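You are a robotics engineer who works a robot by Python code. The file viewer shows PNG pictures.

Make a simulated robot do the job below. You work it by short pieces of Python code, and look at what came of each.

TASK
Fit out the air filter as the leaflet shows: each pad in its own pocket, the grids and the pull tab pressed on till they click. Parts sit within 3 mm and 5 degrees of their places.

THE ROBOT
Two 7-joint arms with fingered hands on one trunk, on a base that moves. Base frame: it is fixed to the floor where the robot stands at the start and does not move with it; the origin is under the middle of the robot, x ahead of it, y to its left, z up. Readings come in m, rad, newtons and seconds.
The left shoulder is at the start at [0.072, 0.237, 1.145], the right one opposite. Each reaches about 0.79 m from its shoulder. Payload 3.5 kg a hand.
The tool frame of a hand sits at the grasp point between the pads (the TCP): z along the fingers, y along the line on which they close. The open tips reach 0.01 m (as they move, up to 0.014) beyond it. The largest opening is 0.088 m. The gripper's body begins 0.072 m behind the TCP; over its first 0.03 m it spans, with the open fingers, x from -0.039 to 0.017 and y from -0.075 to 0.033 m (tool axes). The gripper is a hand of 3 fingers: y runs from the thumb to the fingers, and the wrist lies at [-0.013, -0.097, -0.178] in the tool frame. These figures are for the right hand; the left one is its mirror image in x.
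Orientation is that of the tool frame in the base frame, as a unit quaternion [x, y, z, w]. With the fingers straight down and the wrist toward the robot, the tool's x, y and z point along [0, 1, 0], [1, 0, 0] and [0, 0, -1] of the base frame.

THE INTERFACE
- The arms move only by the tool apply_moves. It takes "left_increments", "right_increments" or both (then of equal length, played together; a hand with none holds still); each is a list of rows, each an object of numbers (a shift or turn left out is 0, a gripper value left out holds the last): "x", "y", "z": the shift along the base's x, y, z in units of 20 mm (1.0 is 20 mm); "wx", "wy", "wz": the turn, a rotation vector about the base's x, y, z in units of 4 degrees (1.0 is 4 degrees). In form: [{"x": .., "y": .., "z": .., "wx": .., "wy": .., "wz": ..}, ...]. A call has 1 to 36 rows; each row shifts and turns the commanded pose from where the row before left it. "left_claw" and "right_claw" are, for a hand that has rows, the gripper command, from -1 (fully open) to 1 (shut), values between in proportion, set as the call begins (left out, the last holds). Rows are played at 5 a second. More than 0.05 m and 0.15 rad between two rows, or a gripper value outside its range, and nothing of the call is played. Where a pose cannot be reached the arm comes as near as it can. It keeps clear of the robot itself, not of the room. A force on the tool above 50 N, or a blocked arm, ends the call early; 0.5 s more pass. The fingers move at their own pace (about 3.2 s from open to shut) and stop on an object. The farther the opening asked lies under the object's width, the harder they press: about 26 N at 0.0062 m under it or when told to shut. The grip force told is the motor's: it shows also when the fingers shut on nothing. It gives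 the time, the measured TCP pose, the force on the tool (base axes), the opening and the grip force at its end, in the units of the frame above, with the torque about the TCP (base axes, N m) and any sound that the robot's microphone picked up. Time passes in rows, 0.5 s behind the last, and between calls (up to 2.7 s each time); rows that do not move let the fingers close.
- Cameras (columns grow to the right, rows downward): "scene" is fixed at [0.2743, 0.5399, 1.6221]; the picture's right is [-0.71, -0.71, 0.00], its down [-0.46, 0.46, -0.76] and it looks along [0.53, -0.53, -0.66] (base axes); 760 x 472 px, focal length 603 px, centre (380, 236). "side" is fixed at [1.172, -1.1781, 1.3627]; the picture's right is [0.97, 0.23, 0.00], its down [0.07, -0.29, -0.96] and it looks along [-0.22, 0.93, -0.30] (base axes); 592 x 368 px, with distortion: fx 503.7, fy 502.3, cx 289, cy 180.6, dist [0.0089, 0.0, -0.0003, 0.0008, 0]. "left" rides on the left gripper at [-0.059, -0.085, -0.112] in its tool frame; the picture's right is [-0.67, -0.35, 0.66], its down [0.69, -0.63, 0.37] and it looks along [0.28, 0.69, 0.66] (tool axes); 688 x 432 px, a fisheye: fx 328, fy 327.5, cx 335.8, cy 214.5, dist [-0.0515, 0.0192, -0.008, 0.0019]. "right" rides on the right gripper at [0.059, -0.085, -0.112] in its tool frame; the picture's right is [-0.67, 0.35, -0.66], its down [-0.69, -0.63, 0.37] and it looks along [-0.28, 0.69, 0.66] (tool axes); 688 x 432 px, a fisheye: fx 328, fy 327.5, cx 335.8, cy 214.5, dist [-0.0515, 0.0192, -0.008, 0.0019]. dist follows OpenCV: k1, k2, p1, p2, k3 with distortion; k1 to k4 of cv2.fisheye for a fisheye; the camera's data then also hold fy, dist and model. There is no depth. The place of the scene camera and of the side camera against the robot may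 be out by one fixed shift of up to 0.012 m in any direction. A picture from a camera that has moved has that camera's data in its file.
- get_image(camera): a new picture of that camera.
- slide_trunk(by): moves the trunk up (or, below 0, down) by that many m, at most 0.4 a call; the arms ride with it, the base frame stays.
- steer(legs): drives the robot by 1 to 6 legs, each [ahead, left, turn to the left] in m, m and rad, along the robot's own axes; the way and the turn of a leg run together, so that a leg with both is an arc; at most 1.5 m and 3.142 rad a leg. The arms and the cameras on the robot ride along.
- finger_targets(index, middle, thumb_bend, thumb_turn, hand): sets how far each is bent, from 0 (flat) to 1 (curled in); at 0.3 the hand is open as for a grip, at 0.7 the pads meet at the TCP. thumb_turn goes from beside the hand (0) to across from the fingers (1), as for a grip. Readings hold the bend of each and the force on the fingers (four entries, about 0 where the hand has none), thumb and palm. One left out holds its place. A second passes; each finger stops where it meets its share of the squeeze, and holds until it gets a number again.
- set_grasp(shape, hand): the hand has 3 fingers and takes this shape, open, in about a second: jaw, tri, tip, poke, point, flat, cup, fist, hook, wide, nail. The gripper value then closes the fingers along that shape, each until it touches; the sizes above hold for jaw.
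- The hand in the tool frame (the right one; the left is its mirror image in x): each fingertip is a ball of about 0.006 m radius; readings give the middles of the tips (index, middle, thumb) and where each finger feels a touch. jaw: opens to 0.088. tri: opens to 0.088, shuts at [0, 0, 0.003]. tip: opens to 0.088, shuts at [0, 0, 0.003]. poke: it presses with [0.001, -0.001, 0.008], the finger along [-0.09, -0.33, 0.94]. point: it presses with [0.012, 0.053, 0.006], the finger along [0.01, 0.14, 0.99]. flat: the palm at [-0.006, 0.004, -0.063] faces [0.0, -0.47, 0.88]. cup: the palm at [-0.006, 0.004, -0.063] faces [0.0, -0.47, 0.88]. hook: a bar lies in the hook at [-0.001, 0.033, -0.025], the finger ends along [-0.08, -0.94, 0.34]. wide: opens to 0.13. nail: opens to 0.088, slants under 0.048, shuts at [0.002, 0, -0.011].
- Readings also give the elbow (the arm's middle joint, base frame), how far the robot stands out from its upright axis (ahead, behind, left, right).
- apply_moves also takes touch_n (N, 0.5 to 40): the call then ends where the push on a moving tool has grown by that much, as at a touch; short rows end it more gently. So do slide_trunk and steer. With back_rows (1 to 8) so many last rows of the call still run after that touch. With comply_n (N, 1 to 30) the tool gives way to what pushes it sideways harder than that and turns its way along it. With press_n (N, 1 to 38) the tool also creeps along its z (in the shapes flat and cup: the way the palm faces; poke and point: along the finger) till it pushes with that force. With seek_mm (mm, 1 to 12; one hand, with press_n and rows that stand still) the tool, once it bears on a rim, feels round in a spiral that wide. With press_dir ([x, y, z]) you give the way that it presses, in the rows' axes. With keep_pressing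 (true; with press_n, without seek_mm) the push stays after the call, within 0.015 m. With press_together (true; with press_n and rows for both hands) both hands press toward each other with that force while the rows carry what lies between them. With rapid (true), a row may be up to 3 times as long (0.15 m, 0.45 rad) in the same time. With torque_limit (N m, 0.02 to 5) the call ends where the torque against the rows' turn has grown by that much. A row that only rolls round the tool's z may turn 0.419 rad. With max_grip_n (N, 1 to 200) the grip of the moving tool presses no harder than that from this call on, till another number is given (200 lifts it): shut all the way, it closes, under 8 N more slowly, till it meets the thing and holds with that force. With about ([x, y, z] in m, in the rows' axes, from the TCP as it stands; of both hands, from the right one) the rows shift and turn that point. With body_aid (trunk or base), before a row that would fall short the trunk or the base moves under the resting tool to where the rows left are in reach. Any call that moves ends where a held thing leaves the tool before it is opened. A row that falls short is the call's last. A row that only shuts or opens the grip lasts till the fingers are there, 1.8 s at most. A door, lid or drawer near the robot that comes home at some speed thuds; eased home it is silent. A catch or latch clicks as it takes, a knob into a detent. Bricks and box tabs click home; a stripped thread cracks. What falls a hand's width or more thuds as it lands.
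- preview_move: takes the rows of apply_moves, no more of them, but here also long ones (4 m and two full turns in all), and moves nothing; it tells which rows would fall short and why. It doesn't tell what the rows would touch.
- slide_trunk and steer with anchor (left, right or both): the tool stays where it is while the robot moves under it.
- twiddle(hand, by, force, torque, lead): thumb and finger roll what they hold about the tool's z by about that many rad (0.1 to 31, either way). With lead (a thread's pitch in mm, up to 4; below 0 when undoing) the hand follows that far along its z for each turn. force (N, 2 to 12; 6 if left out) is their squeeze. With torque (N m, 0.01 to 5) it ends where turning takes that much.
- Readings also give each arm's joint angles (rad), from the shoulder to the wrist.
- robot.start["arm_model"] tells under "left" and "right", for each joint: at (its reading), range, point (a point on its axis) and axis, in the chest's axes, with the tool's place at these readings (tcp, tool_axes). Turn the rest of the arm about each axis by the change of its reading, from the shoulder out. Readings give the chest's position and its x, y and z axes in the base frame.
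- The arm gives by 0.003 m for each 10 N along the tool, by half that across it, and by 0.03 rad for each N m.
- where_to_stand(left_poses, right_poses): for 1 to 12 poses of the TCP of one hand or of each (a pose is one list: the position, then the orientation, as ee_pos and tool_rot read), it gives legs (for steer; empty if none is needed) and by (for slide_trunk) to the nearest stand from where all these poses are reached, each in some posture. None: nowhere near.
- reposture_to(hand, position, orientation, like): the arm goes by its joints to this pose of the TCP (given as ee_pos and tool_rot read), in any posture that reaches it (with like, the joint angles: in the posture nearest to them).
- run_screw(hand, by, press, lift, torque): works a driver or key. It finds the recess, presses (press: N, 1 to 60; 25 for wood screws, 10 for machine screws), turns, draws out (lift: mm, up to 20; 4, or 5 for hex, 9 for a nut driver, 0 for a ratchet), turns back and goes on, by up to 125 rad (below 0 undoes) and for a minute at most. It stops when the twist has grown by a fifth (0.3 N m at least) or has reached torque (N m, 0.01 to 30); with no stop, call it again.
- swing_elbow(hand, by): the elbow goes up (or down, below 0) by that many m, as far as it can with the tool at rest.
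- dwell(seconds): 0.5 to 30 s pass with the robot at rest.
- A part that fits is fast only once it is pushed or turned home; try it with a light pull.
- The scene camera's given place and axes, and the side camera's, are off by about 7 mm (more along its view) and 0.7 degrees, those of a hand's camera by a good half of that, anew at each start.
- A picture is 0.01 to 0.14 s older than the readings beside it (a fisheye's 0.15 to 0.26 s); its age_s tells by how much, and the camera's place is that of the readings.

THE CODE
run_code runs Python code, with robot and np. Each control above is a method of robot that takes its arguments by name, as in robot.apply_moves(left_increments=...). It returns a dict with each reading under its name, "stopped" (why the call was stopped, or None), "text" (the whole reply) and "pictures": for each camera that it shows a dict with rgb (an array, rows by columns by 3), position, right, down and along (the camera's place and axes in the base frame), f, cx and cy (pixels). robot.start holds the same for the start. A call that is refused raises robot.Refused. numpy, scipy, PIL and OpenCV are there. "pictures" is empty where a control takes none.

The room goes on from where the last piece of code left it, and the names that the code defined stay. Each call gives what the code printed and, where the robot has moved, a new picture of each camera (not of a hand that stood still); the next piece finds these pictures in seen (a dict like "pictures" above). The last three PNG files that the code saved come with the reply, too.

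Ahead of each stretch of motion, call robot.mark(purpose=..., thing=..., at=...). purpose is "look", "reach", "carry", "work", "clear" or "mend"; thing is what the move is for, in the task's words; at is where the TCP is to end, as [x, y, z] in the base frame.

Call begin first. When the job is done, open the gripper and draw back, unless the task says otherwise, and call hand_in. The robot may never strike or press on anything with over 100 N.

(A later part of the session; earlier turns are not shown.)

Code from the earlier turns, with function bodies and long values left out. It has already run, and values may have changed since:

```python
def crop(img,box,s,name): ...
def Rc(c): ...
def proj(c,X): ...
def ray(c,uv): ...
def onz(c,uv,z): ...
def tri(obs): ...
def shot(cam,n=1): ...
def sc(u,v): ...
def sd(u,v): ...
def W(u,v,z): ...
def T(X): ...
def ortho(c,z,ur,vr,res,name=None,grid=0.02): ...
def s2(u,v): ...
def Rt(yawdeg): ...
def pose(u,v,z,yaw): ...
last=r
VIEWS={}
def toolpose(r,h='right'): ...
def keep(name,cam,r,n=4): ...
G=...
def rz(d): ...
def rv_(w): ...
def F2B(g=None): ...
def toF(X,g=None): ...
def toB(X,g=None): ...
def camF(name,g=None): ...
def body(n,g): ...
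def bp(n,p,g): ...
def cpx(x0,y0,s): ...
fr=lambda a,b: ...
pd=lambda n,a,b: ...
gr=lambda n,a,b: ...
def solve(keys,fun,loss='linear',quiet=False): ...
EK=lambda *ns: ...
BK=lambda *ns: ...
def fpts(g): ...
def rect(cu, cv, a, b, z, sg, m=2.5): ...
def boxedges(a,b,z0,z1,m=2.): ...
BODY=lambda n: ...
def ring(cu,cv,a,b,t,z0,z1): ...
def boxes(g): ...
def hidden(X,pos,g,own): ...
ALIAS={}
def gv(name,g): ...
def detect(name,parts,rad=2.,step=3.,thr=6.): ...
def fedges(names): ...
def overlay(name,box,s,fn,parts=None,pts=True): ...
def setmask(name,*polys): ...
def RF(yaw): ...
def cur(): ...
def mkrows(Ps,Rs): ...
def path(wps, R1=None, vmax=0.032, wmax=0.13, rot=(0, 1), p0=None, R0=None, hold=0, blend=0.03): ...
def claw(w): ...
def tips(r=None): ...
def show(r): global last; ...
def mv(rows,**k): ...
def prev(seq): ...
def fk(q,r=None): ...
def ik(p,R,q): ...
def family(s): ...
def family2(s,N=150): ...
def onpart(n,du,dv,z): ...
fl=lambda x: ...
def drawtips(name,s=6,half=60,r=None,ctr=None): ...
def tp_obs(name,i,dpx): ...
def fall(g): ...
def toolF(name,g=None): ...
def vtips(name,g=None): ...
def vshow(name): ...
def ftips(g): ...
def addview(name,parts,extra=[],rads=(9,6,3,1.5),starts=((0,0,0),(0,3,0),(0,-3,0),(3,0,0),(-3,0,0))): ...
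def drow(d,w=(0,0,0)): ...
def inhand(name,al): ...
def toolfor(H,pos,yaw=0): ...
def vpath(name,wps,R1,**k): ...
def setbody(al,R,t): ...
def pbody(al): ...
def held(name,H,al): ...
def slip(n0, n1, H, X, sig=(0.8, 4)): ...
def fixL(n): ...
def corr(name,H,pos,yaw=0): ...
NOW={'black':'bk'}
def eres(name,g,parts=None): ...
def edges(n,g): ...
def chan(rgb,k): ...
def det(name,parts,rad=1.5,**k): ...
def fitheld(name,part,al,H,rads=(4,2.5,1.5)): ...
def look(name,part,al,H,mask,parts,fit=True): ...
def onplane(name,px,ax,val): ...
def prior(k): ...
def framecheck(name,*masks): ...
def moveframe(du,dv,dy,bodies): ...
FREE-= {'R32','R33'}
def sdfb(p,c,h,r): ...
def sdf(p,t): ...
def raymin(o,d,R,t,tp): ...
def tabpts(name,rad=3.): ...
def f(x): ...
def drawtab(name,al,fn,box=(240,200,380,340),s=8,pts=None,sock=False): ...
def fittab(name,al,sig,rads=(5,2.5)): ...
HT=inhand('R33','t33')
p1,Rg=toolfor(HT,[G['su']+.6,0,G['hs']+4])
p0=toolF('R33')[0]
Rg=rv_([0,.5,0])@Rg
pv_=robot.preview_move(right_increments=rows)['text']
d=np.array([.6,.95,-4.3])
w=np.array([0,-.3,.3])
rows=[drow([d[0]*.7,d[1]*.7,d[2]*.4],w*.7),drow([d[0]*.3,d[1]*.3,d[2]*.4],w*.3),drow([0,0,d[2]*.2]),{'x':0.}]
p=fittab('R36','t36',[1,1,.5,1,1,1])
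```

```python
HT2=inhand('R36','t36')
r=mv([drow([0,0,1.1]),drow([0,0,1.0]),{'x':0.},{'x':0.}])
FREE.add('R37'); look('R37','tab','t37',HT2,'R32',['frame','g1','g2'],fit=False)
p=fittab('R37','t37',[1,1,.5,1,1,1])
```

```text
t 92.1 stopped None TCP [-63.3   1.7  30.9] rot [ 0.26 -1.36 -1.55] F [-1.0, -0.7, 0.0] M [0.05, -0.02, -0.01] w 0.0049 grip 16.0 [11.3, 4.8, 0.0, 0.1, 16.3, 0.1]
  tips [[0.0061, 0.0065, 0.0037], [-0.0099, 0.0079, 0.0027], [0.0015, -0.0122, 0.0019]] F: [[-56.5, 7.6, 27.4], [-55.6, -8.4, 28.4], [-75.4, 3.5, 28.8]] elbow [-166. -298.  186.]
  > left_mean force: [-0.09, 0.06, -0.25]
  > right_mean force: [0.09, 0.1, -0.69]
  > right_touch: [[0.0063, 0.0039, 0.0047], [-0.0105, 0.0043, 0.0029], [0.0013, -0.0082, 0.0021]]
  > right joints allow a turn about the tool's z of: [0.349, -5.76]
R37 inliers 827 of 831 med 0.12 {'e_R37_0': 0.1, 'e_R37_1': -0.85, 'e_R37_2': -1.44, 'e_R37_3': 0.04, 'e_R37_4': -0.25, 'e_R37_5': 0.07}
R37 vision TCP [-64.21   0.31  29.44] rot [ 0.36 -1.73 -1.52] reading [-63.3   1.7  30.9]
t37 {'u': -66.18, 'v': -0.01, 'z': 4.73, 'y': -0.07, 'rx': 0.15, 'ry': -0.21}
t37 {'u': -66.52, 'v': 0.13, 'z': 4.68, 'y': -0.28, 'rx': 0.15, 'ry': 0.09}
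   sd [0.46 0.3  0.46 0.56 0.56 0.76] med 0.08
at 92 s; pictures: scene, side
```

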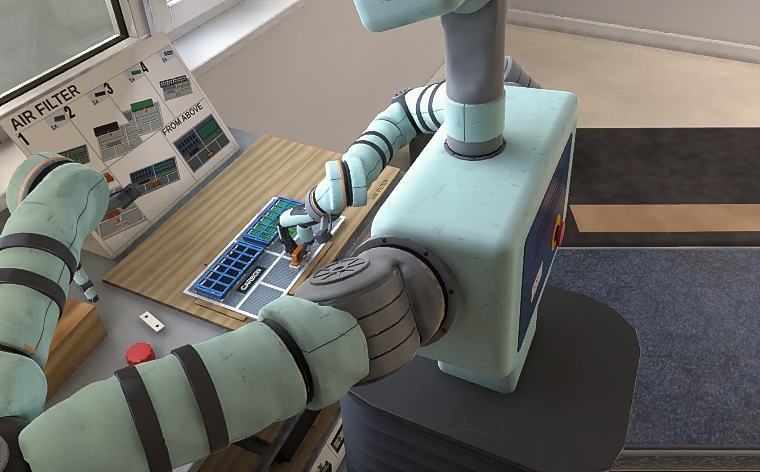

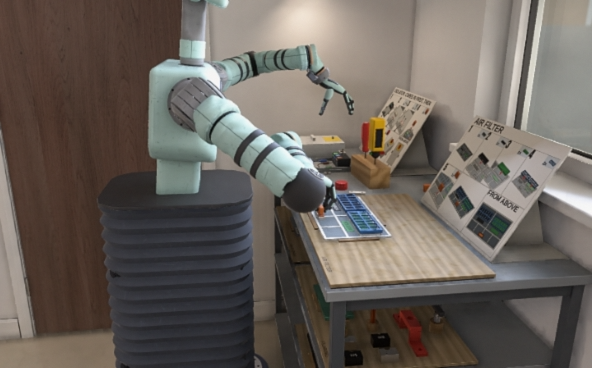

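```python
r=mv([drow([0,0,-1.])]*4+[{'x':0.}],touch_n=6)
robot.mark(purpose='clear',thing='pull tab',at=fl(toB([-15,-15,170])))
p0=toF(last['right_ee_pos'])
rows=[drow([0,0,.5]),drow([0,0,.5]),{'x':0.},{'x':0.}]+path([[p0[0],p0[1],85],[-15,-15,170]],RF(0),rot=(.3,1),vmax=.022,blend=.03,hold=1)
pv_=robot.preview_move(right_increments=rows)['text']; print(pv_)
if 'short' not in pv_:
    r=mv(rows,right_claw=-1.)
    R38=keep('R38','right',last); VIEWS['R38']['mask']=VIEWS['R1']['mask']; NOW['tab']='t36'; ALIAS['R38']=dict(NOW); FREE.add('R38')
    addview('R38',['frame','sock']); vshow('R38')
    crop(R38['rgb'],(20,60,400,432),3.4,'a.png')
    S38=keep('S38','scene',last,3); crop(S38['rgb'],(170,185,360,335),6.5,'b.png')
```

```text
t 93.3 stopped None TCP [-63.7   0.9  28. ] rot [ 0.3  -1.61 -1.55] F [1.8, 0.1, 3.4] M [-0.01, -0.01, -0.02] w 0.0049 grip 16.4 [11.9, 5.3, 0.0, 0.0, 15.9, 0.0]
  tips [[0.0061, 0.0065, 0.0037], [-0.0099, 0.0079, 0.0027], [0.0015, -0.0122, 0.0019]] F: [[-57.0, 6.8, 24.6], [-56.0, -9.2, 25.5], [-75.8, 2.7, 25.8]] elbow [-167. -296.  183.]
  > right_touch: [[0.0073, 0.003, 0.0044], [-0.0101, 0.0043, 0.0031], [0.0018, -0.0079, 0.0031]]
  > right joints allow a turn about the tool's z of: [0.349, -1.396]
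every row is in reach
right fingertips at the last pose, as now bent (base frame): [[1.013, 0.092, 1.018], [1.02, 0.077, 1.019], [0.997, 0.08, 1.02]]
t 98.3 stopped None TCP [-15.6 -13.9 170.5] rot [-0.03  0.25  0.1 ] F [-0.1, -0.2, 0.0] M [-0.02, 0.04, 0.01] w 0.0815 grip 0.1 [0.0, 0.0, 0.1, 0.0, 0.0, 0.1]
  tips [[0.0062, 0.0487, 0.0025], [-0.0091, 0.0503, 0.0044], [0.0009, -0.0499, 0.0002]] F: [[33.1, -7.6, 167.8], [34.7, -22.9, 165.9], [-65.5, -13.0, 170.6]] elbow [-124. -308.  285.]
  > right joints allow a turn about the tool's z of: [0.524, -2.618]
R38 inliers 554 of 560 med 0.11 {'e_R38_0': -0.11, 'e_R38_1': -0.48, 'e_R38_2': -0.12, 'e_R38_3': 0.06, 'e_R38_4': -0.11, 'e_R38_5': 0.05}
R38 vision TCP [-16.4  -15.32 170.82] rot [0.08 0.28 0.17] reading [-15.6 -13.9 170.5]
at 102 s; pictures: scene, right, side, a.png, b.png
```

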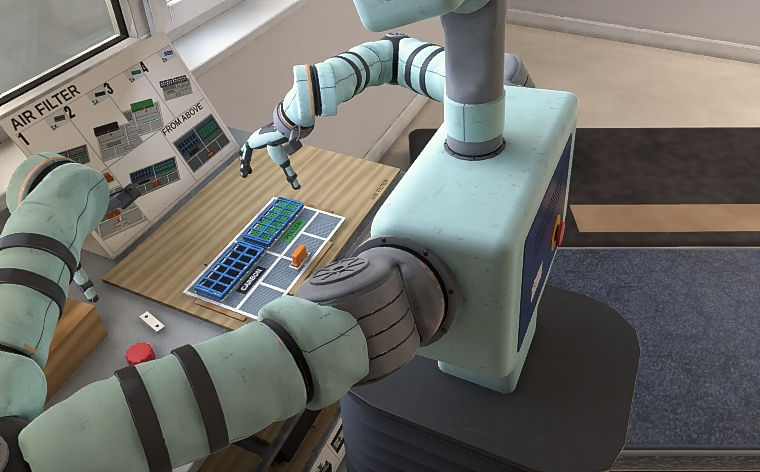

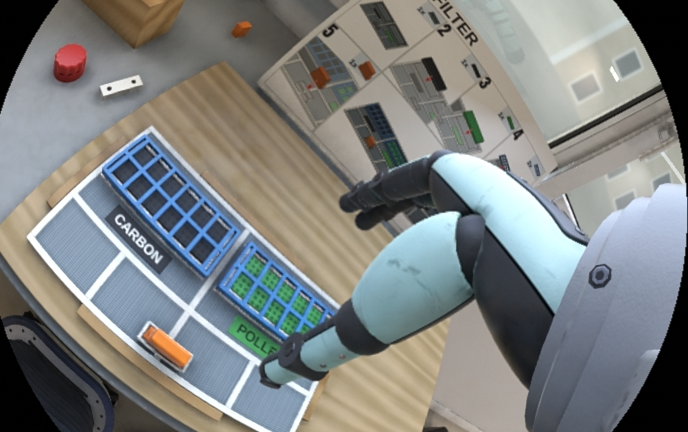

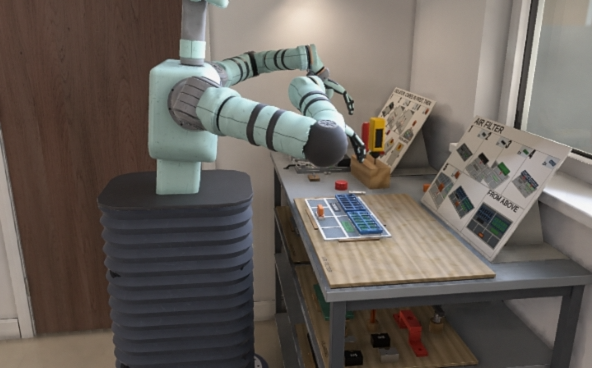

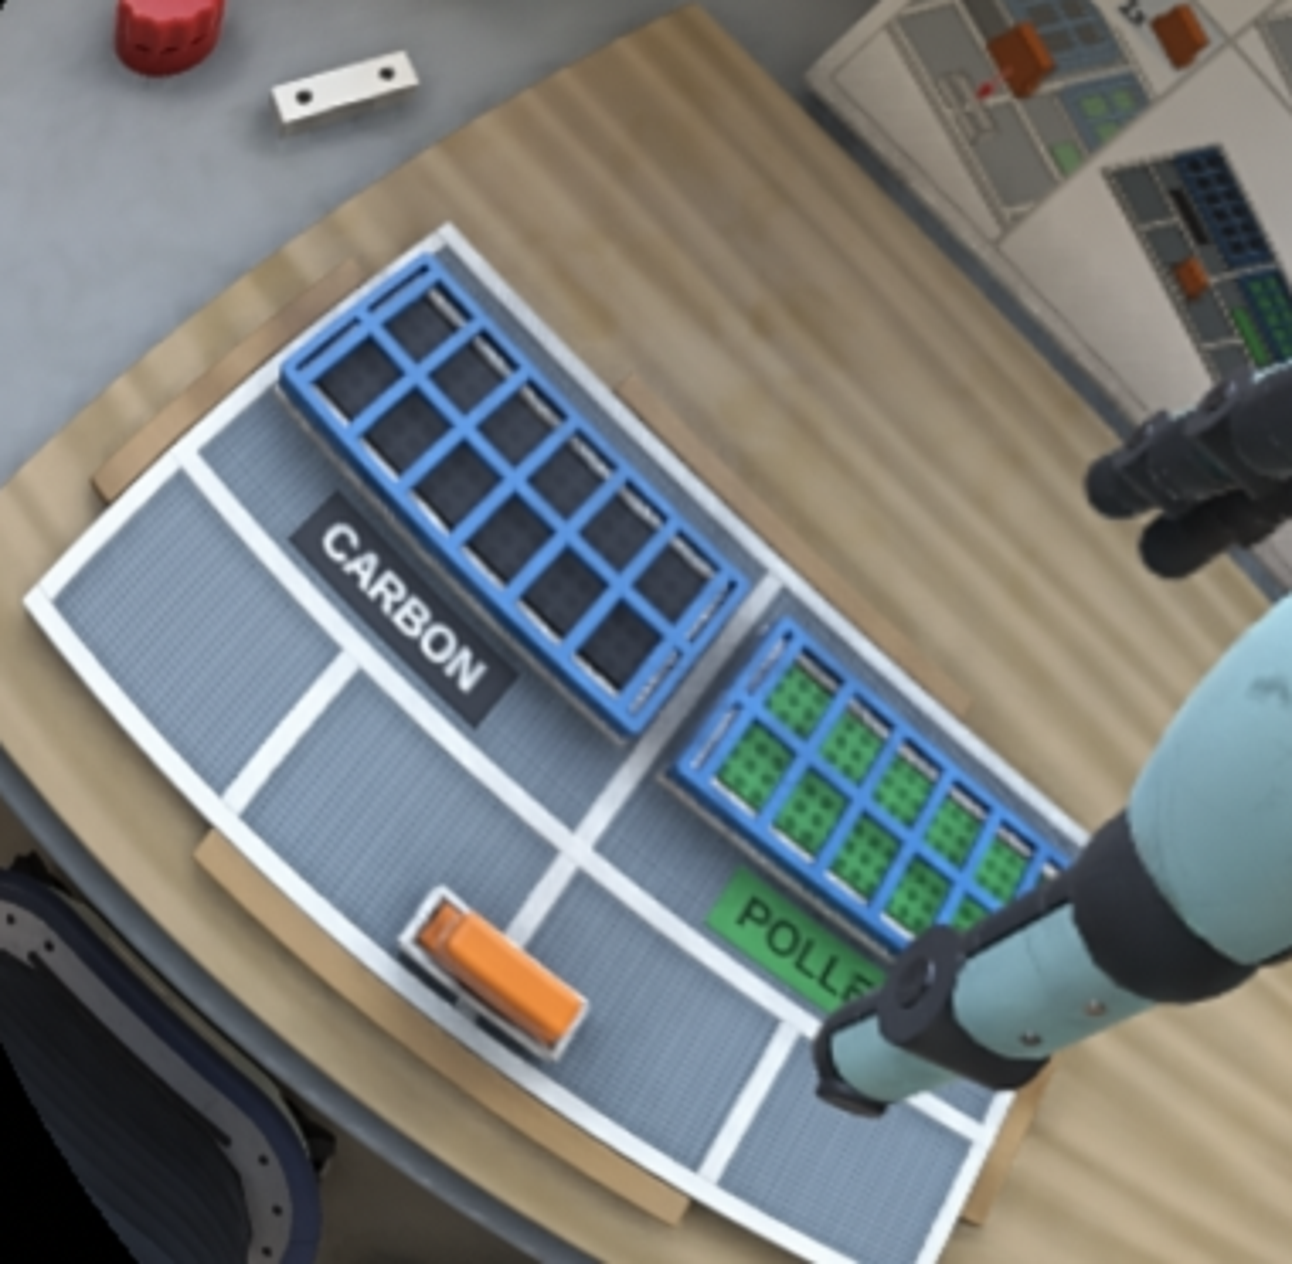

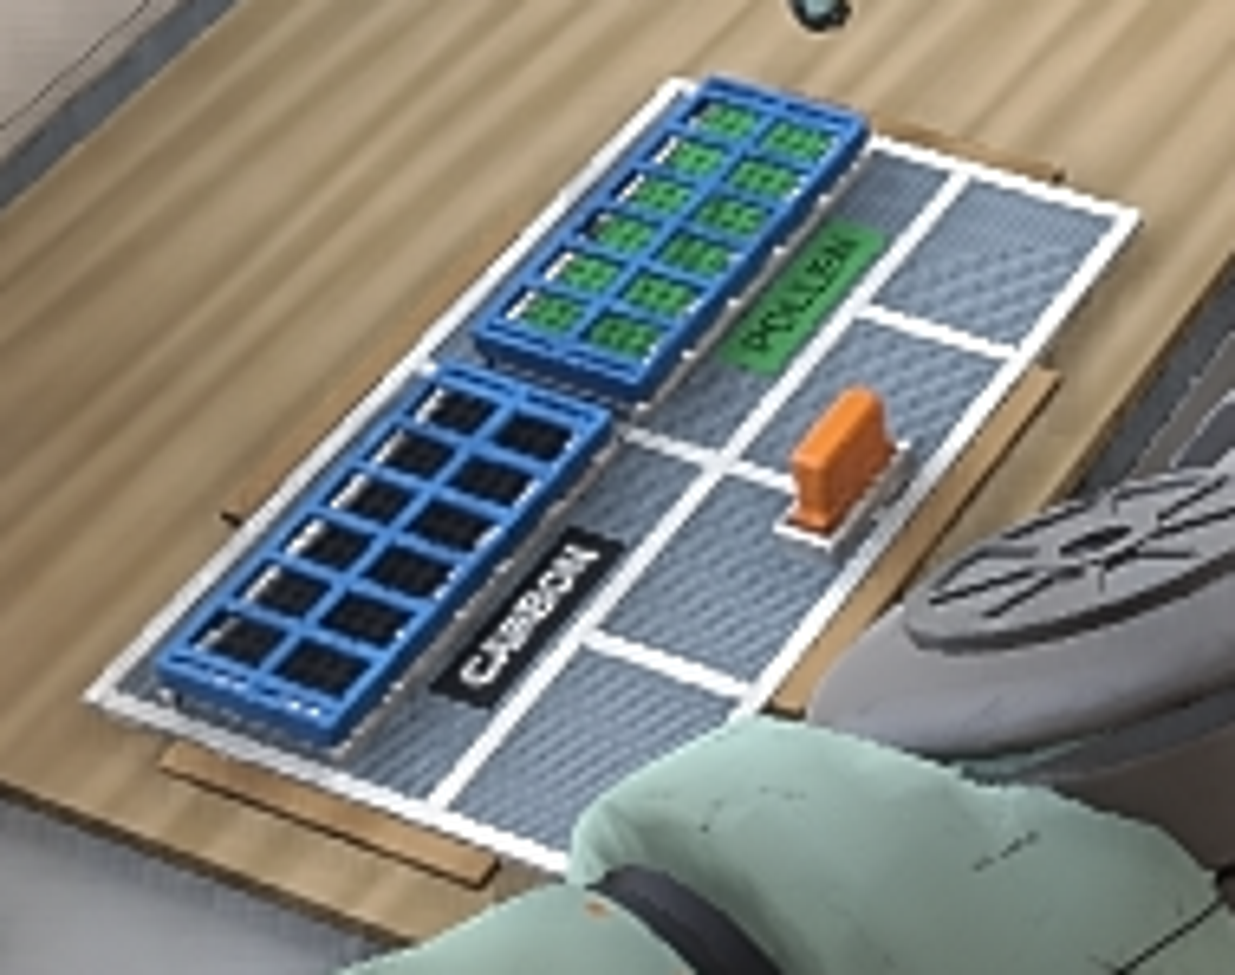

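```python
for part,al in(('g1','a38'),('g2','c38')):
    H=inhand('R38',NOW[part]); ALIAS['R38'][part]=al; fitheld('R38',part,al,H,rads=(2.5,1.5))
setbody('t38',*body('t36',G)); ALIAS['R38']['tab']='t38'; fittab('R38','t38',[2,2,2,3,2,2],rads=(3,2))
print('places',G['pu'],G['pv'],G['su'])
```

```text
a38_u=35.25±0.27, a38_v=74.15±0.10, a38_z=8.76±0.46, a38_y=-0.39±0.19, a38_rx=0.14±0.39, a38_ry=-0.30±0.38
  med 0.12 372
c38_u=36.75±0.74, c38_v=-75.12±0.52, c38_z=6.33±1.26, c38_y=-0.05±0.33, c38_rx=-0.45±0.68, c38_ry=-1.64±0.74
  med 0.12 176
t38 {'u': -65.8, 'v': 0.29, 'z': 4.07, 'y': -0.76, 'rx': 0.77, 'ry': -0.94}
   sd [0.43 0.62 1.37 0.52 1.3  0.86] med 0.07
places 34.97540859793448 74.03915360434259 -66.12969103552832
at 102 s; pictures: none, as the robot has not moved
```

```python
D38=keep('D38','side',last,3); setmask('S38',[(250,310),(290,285),(360,250),(360,340),(250,340)])
setbody('c38',*body('c29',G))
for n in('S38','D38'):
    ALIAS[n]=ALIAS['R38']; FREE.add(n)
    det(n,['frame'],2.); solve([f'e_{n}_{i}' for i in(0,1,5)],fedges([n]),'r')
for rad in(2.,1.5):
    for n in('S38','D38','R38'): det(n,['g1','g2'],rad)
    solve([a+'_'+k for a in('a38','c38') for k in('u','v','z','y','rx','ry')],fedges(['S38','D38','R38']),'r',quiet=rad>1.5)
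```

```text
e_S38_0=0.07±1.08, e_S38_1=-0.49±0.86, e_S38_5=-0.02±0.09
e_D38_0=1.97±4.16, e_D38_1=-0.52±1.27, e_D38_5=0.08±0.19
a38_u=34.89±0.19, a38_v=74.04±0.08, a38_z=9.48±0.31, a38_y=-0.45±0.15, a38_rx=-0.01±0.27, a38_ry=-0.15±0.33, c38_u=34.96±0.33, c38_v=-73.77±0.25, c38_z=9.48±0.51, c38_y=0.18±0.22, c38_rx=0.14±0.35, c38_ry=-0.16±0.42
at 104 s; pictures: none, as the robot has not moved
```

Request:
hand_in()

```text
Handed in.
```

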